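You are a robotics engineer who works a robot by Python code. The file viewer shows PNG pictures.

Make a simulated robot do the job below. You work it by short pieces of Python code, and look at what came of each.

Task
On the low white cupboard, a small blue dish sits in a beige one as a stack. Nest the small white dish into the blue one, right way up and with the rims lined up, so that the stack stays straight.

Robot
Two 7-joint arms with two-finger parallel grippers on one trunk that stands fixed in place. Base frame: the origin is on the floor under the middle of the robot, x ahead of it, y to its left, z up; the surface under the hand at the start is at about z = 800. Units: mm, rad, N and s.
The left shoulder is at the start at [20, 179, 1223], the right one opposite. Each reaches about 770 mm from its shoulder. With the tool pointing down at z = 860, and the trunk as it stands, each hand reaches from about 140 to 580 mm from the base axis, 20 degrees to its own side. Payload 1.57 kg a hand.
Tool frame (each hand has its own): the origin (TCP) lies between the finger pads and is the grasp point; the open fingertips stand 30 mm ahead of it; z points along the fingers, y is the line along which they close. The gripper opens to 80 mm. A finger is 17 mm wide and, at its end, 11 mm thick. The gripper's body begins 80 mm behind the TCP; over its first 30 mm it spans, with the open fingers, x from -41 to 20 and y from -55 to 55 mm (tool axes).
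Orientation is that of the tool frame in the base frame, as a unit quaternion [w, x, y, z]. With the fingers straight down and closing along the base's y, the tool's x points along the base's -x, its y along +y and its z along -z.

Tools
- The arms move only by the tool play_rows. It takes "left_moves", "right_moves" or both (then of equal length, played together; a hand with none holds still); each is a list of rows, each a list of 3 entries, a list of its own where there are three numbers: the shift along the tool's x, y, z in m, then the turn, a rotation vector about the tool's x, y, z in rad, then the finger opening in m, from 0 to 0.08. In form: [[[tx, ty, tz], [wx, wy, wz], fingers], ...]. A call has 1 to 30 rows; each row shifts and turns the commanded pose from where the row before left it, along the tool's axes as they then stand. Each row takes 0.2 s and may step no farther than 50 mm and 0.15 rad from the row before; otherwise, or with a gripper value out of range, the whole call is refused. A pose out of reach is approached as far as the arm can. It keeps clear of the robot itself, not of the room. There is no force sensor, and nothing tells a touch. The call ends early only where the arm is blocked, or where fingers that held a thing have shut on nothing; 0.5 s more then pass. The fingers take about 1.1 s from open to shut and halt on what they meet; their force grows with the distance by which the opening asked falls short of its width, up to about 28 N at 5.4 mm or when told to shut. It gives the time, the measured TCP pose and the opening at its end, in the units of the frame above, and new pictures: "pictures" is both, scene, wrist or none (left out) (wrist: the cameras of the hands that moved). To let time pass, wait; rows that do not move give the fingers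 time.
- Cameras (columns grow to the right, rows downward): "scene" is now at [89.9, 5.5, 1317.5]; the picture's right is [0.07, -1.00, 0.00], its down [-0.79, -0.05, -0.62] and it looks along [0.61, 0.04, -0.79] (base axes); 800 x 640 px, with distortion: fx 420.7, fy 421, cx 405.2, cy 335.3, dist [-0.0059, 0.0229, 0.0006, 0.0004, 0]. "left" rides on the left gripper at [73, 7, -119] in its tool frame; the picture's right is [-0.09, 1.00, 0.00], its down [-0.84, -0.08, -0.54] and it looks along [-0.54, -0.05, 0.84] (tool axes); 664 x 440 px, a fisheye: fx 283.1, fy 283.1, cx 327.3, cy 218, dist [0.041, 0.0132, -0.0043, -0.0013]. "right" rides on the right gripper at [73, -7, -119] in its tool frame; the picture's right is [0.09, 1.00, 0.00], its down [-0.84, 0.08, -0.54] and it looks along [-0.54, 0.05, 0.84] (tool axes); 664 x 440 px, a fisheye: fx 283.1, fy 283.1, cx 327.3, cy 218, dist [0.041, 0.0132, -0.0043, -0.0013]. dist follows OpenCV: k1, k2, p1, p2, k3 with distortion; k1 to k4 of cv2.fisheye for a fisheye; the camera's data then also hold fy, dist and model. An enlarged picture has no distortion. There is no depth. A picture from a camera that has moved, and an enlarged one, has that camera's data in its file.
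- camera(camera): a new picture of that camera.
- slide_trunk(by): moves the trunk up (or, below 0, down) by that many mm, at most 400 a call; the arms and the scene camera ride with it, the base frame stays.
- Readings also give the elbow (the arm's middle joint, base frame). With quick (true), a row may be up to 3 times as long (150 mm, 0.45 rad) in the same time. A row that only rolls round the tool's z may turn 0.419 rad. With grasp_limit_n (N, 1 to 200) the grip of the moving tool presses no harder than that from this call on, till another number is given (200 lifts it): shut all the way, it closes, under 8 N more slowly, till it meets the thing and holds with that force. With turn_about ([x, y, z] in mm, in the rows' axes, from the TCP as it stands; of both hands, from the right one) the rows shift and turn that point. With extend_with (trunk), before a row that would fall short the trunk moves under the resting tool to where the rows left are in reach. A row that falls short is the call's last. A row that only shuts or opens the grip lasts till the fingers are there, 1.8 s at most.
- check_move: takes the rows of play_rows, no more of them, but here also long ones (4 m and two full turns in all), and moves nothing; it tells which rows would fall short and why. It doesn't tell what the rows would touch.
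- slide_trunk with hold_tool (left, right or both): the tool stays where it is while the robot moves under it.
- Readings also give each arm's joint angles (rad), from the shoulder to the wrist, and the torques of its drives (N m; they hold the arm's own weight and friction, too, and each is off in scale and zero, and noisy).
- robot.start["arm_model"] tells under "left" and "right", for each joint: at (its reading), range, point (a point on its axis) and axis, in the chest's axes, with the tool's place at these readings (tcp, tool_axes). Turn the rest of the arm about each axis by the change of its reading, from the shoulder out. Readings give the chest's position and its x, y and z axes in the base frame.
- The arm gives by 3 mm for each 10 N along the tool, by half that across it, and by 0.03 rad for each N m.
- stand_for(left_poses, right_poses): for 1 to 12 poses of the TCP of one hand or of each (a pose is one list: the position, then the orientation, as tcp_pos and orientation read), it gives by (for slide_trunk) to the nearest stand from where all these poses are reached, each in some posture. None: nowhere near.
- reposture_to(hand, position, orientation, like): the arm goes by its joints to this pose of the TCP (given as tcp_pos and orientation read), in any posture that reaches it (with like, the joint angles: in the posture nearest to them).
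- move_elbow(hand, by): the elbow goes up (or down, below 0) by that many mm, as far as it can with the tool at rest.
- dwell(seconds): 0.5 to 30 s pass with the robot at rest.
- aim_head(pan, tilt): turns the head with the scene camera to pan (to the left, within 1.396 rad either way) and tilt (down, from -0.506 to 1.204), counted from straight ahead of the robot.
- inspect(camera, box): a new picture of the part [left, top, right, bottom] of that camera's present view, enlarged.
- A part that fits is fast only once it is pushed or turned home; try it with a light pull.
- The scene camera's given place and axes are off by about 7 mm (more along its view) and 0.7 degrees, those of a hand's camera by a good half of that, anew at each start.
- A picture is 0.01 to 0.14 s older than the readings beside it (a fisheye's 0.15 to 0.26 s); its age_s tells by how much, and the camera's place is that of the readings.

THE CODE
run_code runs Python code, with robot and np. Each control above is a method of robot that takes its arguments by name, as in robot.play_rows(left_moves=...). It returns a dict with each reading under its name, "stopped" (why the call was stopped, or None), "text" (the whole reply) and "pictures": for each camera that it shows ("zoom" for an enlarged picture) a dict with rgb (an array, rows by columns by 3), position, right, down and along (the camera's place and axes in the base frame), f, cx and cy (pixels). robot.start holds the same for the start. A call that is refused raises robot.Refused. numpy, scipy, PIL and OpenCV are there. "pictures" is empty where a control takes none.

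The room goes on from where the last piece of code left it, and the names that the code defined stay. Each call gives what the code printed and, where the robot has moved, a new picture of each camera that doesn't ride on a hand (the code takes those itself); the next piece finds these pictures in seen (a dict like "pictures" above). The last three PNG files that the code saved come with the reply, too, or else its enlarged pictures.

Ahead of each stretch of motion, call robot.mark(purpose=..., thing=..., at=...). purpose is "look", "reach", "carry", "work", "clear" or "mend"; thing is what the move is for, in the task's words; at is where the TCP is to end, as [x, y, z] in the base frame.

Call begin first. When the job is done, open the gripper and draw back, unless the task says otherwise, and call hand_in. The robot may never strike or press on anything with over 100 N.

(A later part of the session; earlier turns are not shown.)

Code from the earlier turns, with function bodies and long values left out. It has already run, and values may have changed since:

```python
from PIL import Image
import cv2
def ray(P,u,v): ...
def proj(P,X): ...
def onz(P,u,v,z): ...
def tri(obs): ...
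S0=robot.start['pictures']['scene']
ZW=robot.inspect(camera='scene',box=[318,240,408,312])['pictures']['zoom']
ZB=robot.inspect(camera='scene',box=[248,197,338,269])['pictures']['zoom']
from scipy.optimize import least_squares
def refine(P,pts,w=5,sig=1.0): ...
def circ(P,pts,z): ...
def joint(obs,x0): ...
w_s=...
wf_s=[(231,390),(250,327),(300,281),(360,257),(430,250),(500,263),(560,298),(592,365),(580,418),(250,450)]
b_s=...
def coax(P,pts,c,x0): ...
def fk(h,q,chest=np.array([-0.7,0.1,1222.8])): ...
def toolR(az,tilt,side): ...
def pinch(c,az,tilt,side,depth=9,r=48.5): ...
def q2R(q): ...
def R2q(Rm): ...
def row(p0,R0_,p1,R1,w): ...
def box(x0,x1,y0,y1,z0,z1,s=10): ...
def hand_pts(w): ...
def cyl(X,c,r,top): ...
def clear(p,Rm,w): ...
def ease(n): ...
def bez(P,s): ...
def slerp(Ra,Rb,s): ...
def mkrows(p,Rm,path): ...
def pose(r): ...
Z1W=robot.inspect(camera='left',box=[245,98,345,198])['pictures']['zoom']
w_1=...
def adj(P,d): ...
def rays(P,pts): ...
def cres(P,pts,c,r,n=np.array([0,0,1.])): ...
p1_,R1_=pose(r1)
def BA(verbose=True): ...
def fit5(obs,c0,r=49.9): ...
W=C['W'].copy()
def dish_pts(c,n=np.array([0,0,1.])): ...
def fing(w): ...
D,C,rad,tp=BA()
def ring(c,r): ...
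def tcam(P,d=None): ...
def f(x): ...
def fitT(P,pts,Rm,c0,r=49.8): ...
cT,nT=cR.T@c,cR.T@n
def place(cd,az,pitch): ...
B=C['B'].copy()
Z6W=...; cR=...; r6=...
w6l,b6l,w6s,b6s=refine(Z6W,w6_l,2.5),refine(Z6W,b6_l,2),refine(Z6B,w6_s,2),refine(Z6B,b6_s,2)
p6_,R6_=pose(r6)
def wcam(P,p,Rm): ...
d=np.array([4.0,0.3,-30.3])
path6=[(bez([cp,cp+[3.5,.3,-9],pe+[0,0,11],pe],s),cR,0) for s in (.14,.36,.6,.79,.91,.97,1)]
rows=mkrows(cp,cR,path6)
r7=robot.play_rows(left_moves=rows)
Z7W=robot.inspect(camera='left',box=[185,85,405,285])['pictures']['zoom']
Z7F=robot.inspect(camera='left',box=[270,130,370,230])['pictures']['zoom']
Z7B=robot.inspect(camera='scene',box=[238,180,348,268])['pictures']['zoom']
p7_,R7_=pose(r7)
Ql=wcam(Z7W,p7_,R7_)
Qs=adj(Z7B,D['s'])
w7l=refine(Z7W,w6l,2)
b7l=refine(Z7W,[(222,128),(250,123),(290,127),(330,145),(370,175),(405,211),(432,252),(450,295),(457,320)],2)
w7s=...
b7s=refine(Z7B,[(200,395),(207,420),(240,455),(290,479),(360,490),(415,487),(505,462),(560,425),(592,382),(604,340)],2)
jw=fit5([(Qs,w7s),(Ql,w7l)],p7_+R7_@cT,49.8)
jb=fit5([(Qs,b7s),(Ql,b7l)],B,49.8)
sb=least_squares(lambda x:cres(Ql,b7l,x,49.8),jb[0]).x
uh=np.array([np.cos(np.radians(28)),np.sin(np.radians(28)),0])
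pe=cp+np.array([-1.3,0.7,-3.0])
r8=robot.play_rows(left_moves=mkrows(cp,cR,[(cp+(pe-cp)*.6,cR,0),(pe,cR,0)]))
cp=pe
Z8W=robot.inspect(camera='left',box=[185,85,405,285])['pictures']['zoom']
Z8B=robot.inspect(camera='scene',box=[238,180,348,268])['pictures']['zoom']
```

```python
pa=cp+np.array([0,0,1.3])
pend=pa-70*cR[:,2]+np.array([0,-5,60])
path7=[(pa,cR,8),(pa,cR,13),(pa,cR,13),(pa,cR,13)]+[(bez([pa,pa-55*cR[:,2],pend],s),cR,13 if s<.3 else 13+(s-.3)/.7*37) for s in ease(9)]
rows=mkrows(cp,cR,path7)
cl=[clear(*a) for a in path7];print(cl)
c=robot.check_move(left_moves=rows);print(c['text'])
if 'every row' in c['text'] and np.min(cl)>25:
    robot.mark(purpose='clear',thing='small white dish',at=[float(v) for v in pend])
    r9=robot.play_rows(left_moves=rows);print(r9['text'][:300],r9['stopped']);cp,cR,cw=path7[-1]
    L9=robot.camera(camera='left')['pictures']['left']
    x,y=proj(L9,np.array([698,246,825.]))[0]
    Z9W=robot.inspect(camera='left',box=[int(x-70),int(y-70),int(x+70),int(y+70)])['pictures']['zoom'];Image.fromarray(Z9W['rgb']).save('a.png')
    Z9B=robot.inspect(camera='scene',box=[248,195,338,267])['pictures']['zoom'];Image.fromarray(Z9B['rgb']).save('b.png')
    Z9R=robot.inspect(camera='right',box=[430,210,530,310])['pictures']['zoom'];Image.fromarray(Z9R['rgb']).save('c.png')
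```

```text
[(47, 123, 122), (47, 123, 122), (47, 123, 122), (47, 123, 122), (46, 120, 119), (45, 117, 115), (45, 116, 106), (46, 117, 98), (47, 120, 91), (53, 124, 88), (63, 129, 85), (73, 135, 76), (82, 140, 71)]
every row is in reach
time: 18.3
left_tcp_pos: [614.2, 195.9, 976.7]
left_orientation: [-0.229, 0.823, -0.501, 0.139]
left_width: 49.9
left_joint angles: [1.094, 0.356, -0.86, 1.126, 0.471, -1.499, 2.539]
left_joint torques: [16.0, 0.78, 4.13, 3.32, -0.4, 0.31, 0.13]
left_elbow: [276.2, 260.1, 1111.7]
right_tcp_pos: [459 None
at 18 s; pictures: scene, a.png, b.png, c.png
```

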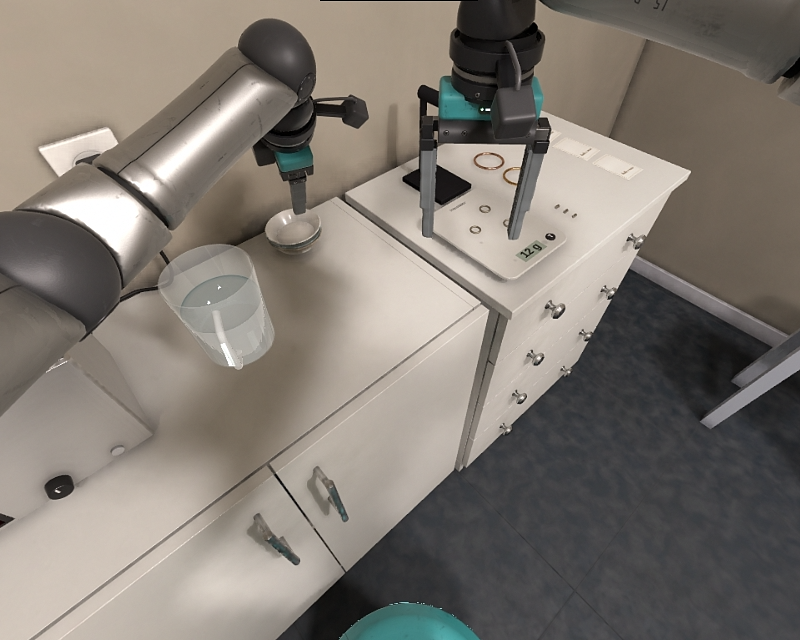

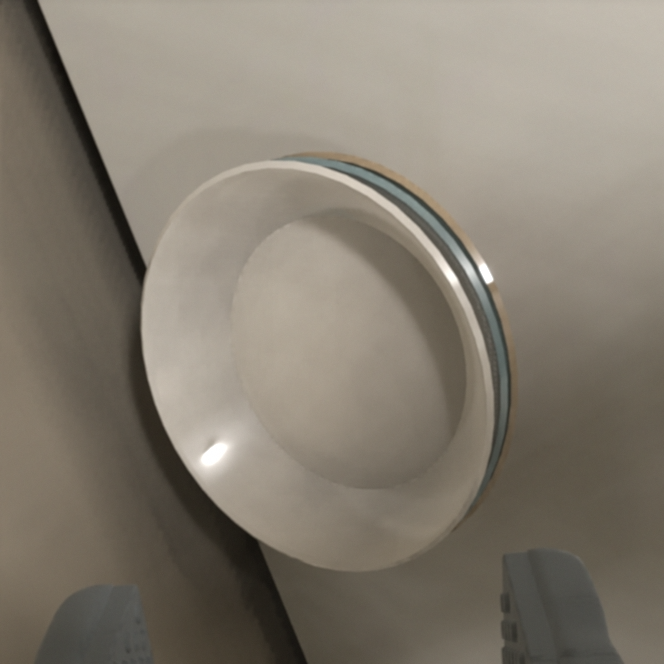

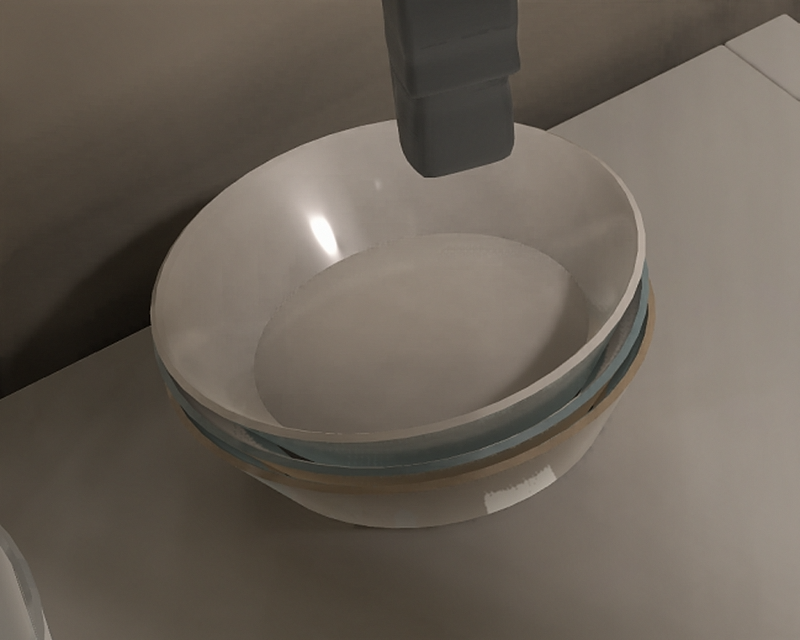

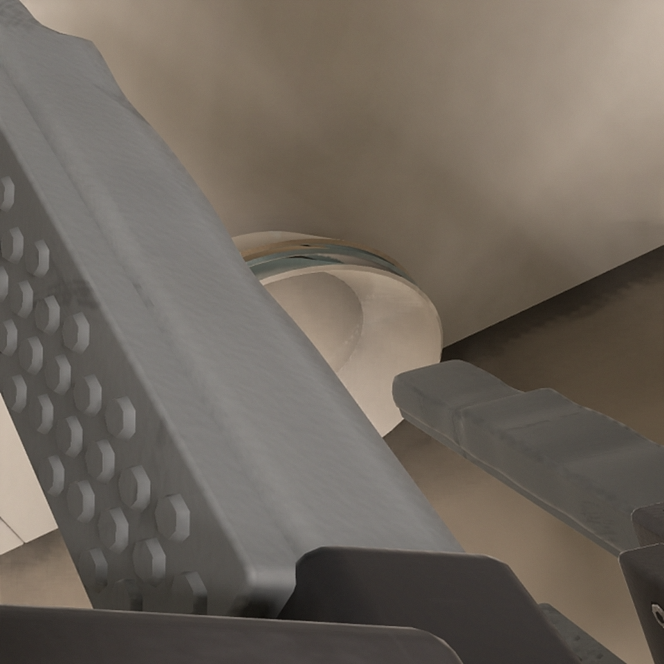

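```python
p9_,R9_=pose(r9)
Ql=wcam(Z9W,p9_,R9_);Qs=adj(Z9B,D['s'])
w9l=refine(Z9W,[(141,325),(149,260),(176,205),(220,173),(275,160),(330,169),(385,197),(435,246),(472,305),(492,375),(493,440),(475,500),(440,541),(395,565),(350,571),(295,559),(245,529),(200,485),(168,432),(148,380)],2)
w9s=refine(Z9B,[(150,310),(166,251),(215,194),(290,148),(380,122),(530,127),(590,154),(632,200),(647,255),(634,305),(595,353),(530,398),(450,428),(360,443),(280,438),(210,411),(165,364)],2)
b9l=refine(Z9W,[(285,157),(320,156),(365,168),(410,194),(450,233),(482,282),(503,338),(510,395),(503,450),(485,490)],1.5)
b9s=refine(Z9B,[(158,365),(180,407),(225,446),(290,470),(360,477),(440,469),(520,442),(585,401),(628,353),(649,300),(647,265)],2)
g9l=refine(Z9W,[(305,152),(345,153),(390,168),(432,196),(470,238),(498,290),(513,345),(516,400)],1.5)
g9s=refine(Z9B,[(175,408),(205,447),(255,477),(320,492),(380,494),(450,484),(530,457),(595,414),(638,365),(656,315)],2)
c0=np.array([698,246,835.])
for nm,l,s_ in(('white',w9l,w9s),('blue',b9l,b9s),('beige',g9l,g9s)):
    print(nm,'joint',fit5([(Qs,s_),(Ql,l)],c0,49.9));print('   scene',fit5([(Qs,s_)],c0,49.9));print('   wrist',fit5([(Ql,l)],c0,49.9))
print('blue before',fit5([(adj(ZB,D['s']),refine(ZB,b_s,2))],c0,49.9))
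A=robot.inspect(camera='scene',box=[248,197,338,269])['pictures']['zoom']
Image.fromarray(np.vstack([cv2.resize(Z['rgb'][80:530,110:700],None,fx=2,fy=2,interpolation=cv2.INTER_CUBIC) for Z in (ZB,A)])).save('a.png')
Image.fromarray(cv2.resize(Z9W['rgb'][130:590,120:540],None,fx=2.5,fy=2.5,interpolation=cv2.INTER_CUBIC)).save('b.png')
```

```text
white joint (array([695.759 , 243.8241, 837.114 ]), array([-0.0396,  0.0234,  0.9989]), np.float64(0.35029221330659066))
   scene (array([691.9163, 242.5393, 840.0635]), array([-0.0313,  0.0268,  0.9992]), np.float64(0.3485581600521852))
   wrist (array([695.1893, 242.8606, 838.4798]), array([-0.0413,  0.0306,  0.9987]), np.float64(0.15186528132397098))
blue joint (array([695.371 , 244.6627, 827.8318]), array([-0.0178,  0.0058,  0.9998]), np.float64(0.5127094122291947))
   scene (array([695.7991, 245.3259, 828.5496]), array([-0.0416, -0.0044,  0.9991]), np.float64(0.3305559450184407))
   wrist (array([697.4284, 245.4576, 822.2756]), array([-0.0394,  0.0556,  0.9977]), np.float64(0.25374213226689263))
beige joint (array([695.1011, 244.2717, 821.2335]), array([0.0264, 0.0298, 0.9992]), np.float64(0.3249052834772964))
   scene (array([693.6771, 244.3063, 823.5033]), array([0.0062, 0.012 , 0.9999]), np.float64(0.1835298908898685))
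   wrist (array([695.8152, 243.8644, 822.9771]), array([-0.0179,  0.0056,  0.9998]), np.float64(0.01944033505087903))
blue before (array([698.3937, 246.3159, 827.3729]), array([-0.0061, -0.0114,  0.9999]), np.float64(0.3781536953577627))
at 18 s; pictures: a.png, b.png
```

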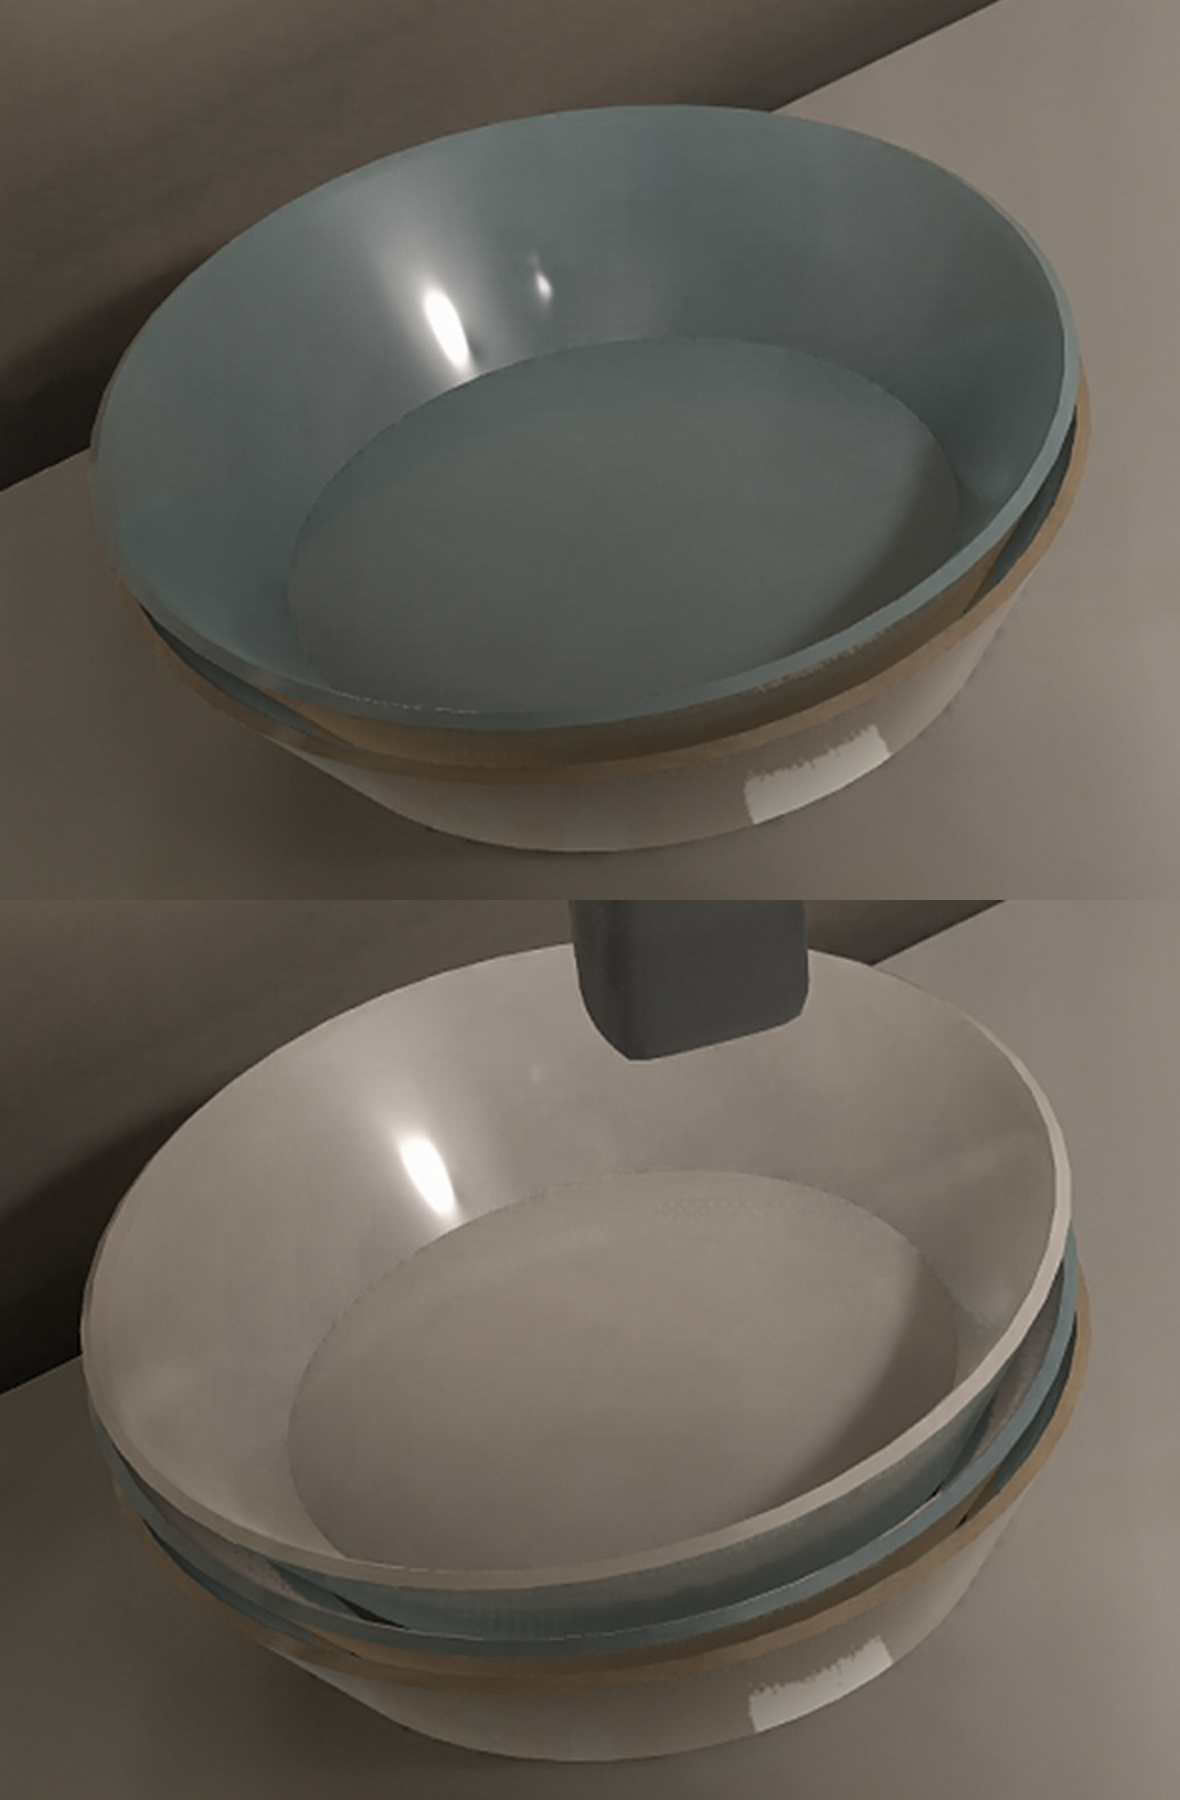

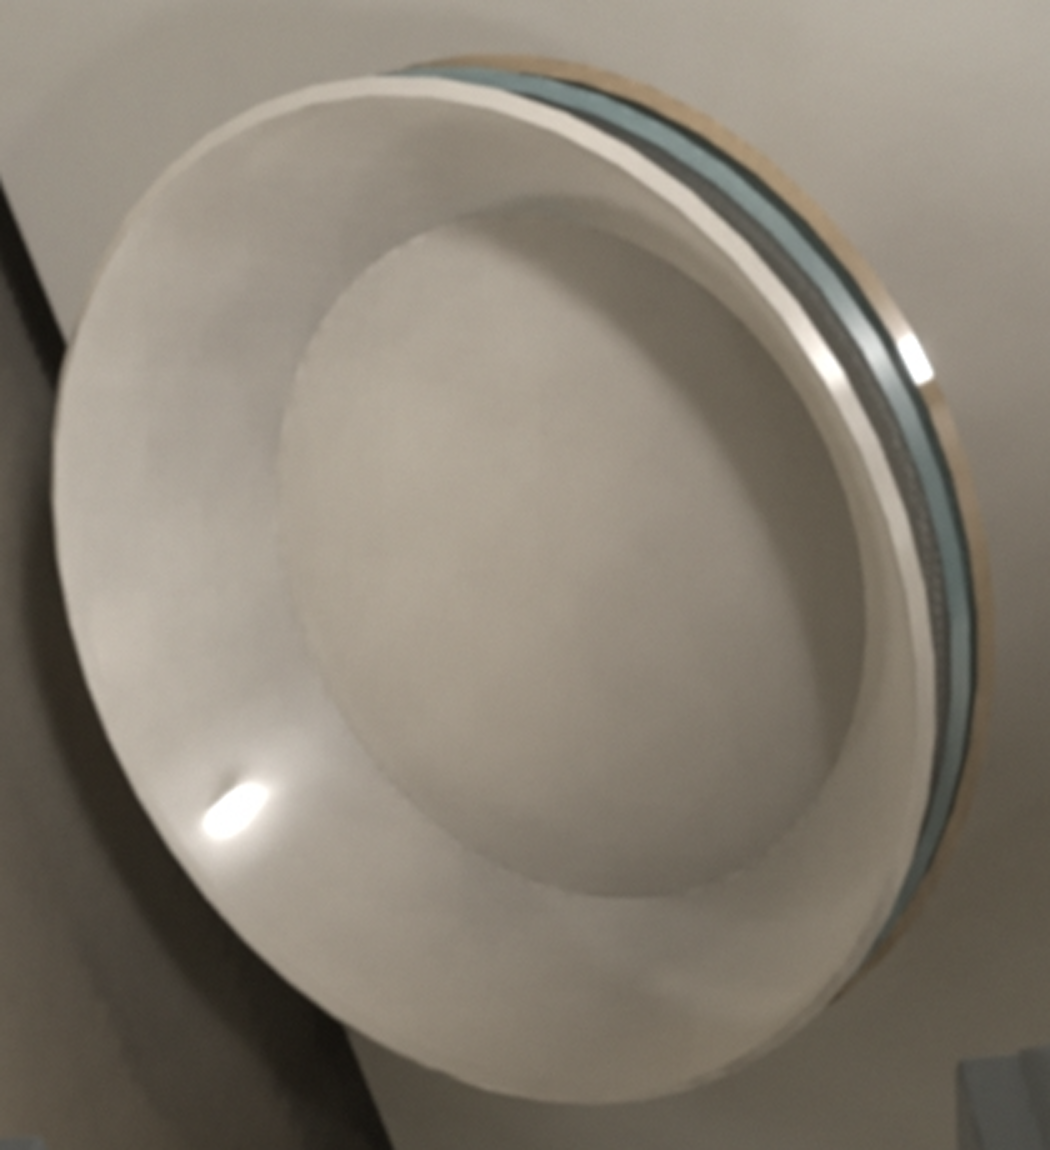

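```python
def dense(P,pts,w=2.5,keep=lambda x,y:True,n=120,sig=1.0):
    (cx,cy),(a,b),an=cv2.fitEllipse(np.array(pts,np.float32));an=np.radians(an)
    t=np.linspace(0,2*np.pi,n,endpoint=False);Rm=np.array([[np.cos(an),-np.sin(an)],[np.sin(an),np.cos(an)]])
    q=np.stack([a/2*np.cos(t),b/2*np.sin(t)],1)@Rm.T+[cx,cy]
    o=refine(P,q,w,sig);return np.array([p for p in o if keep(*p)])
def fit2(P,rp,fp,c0,dep=17.5,rf=34.5):
    def nn(x): n=np.array([x[3],x[4],1]);return n/np.linalg.norm(n)
    s=least_squares(lambda x:np.r_[cres(P,rp,x[:3],49.9,nn(x)),cres(P,fp,x[:3]-dep*nn(x),rf,nn(x))],[*c0,0,0],loss='soft_l1',f_scale=.3);return s.x[:3].round(1),nn(s.x),round(s.fun.std(),2)
bf=[(x-800,y) for x,y in [(1053,375),(1075,318),(1130,276),(1200,253),(1260,249),(1330,265),(1375,297),(1391,330)]]
wf9=[(254,362),(270,311),(325,266),(390,240),(450,233),(520,243),(570,275),(589,315),(262,400)]
wf9l=[(231,330),(240,275),(270,232),(320,210),(240,385),(268,437),(315,476),(365,489),(415,479),(452,440),(466,385)]
f1=[(215,255),(228,195),(265,150),(222,320),(255,375),(320,437),(400,468),(460,459),(505,415),(521,350)]
for nm,Q,P,rp,fp,c_,kp in (('ref white scene',adj(ZW,D['s']),ZW,w_s,wf_s,W,lambda x,y:True),('ref blue scene',adj(ZB,D['s']),ZB,b_s,bf,B,lambda x,y:True),
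   ('now scene',Qs,Z9B,w9s,wf9,c0,lambda x,y:not(385<x<525 and y<200)),('ref white wrist',wcam(Z1W,p1_,R1_),Z1W,w_1,f1,W,lambda x,y:not(270<x<300 and y>530)),('now wrist',Ql,Z9W,w9l,wf9l,c0,lambda x,y:True)):
    dp=dense(P,rp,keep=kp);print(nm,fit5([(Q,dp)],c_,49.9),fit2(Q,dp,refine(P,fp,2),c_))
```

```text
ref white scene (array([591.6485, 105.3296, 822.5381]), array([ 0.0002, -0.0023,  1.    ]), np.float64(0.20697428352345476)) (array([591. , 105.2, 823.1]), array([ 0.0021, -0.0009,  1.    ]), np.float64(0.21))
ref blue scene (array([697.4631, 246.025 , 828.2332]), array([-0.005 , -0.0022,  1.    ]), np.float64(0.23514410980601833)) (array([696.3, 245.5, 829.2]), array([-0.0029, -0.0006,  1.    ]), np.float64(0.27))
now scene (array([693.8759, 243.5989, 838.5501]), array([-0.0349,  0.0335,  0.9988]), np.float64(0.14760970811484178)) (array([693.6, 243.5, 838.7]), array([-0.0338,  0.0337,  0.9989]), np.float64(0.17))
ref white wrist (array([592.9397, 104.2073, 822.2126]), array([-0.0077,  0.0037,  1.    ]), np.float64(0.21527417126047352)) (array([592.9, 104.2, 822.3]), array([-0.0058,  0.0043,  1.    ]), np.float64(0.22))
now wrist (array([695.2097, 242.8747, 838.4265]), array([-0.0408,  0.0294,  0.9987]), np.float64(0.18651563588694775)) (array([695.1, 242.7, 838.8]), array([-0.0396,  0.0319,  0.9987]), np.float64(0.23))
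at 18 s; pictures: none, as the robot has not moved
```

```python
r10=robot.dwell(seconds=2.0)
ZA=robot.inspect(camera='scene',box=[248,195,338,267])['pictures']['zoom']
Q=adj(ZA,D['s']);dp=dense(ZA,w9s,w=4,keep=lambda x,y:not(385<x<525 and y<200))
print(fit5([(Q,dp)],c0,49.9),fit2(Q,dp,refine(ZA,wf9,3),c0))
SA=robot.camera(camera='scene')['pictures']['scene']
Image.fromarray(np.hstack([Z9B['rgb'],ZA['rgb']])).save('a.png')
Image.fromarray(np.hstack([S0['rgb'],SA['rgb']])).save('b.png')
```

```text
(array([695.0055, 244.2212, 837.6309]), array([-0.0372,  0.0339,  0.9987]), np.float64(0.1966644409348229)) (array([694.5, 244. , 838. ]), array([-0.0356,  0.034 ,  0.9988]), np.float64(0.24))
at 20 s; pictures: scene, a.png, b.png
```

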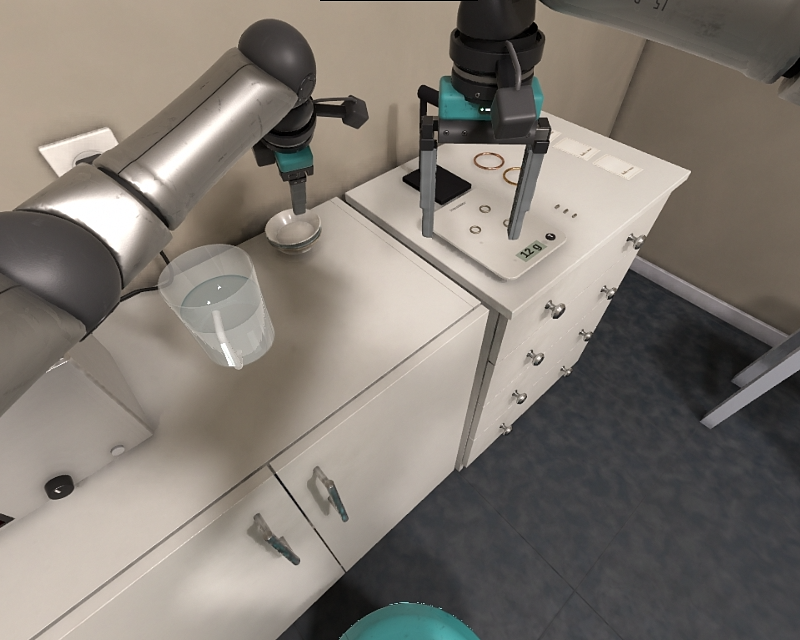

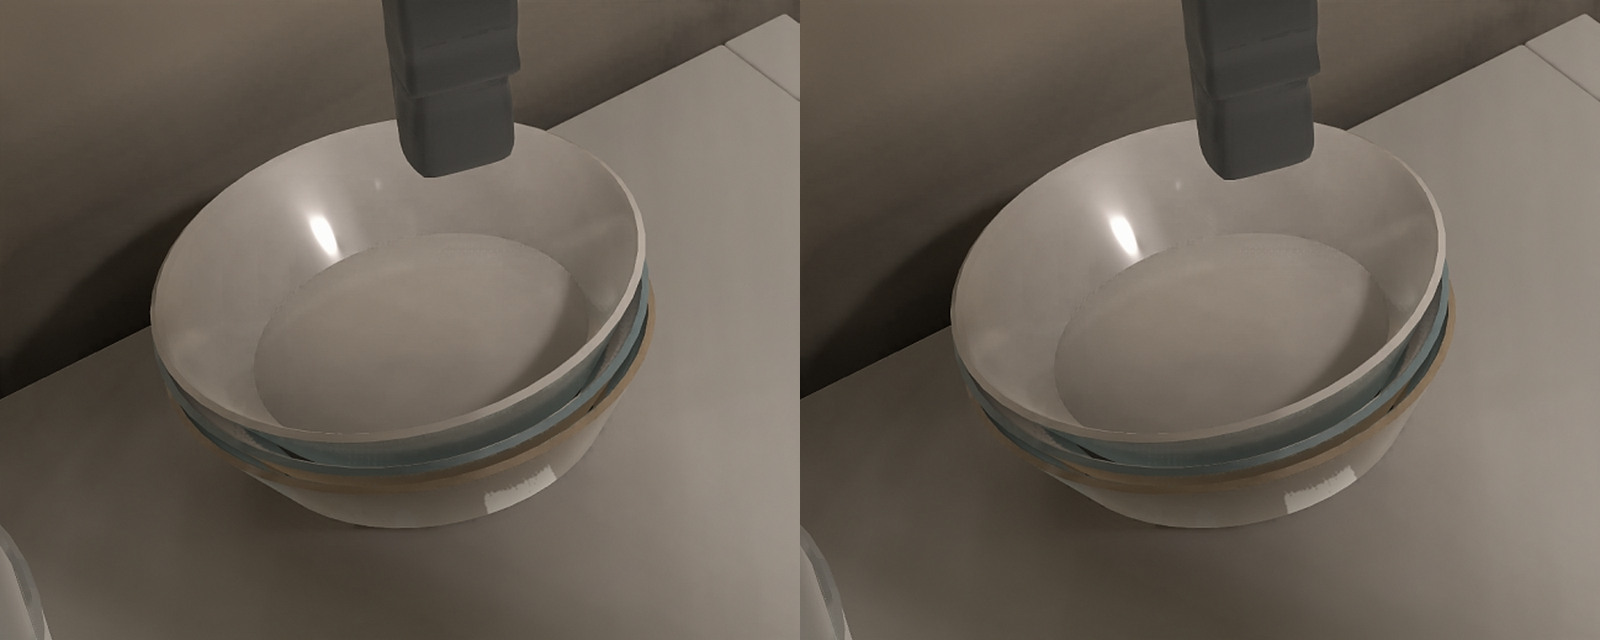

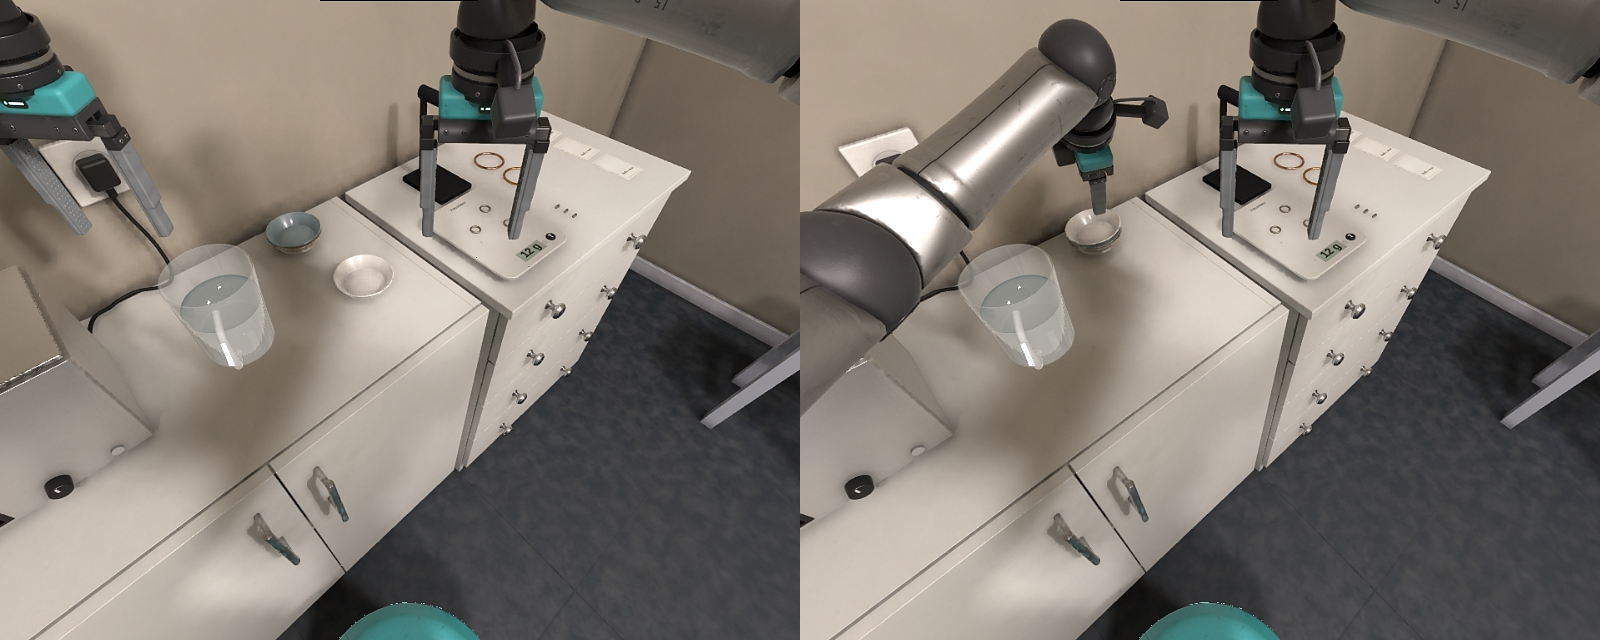

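Request:
hand_in()

```text
Handed in.
```

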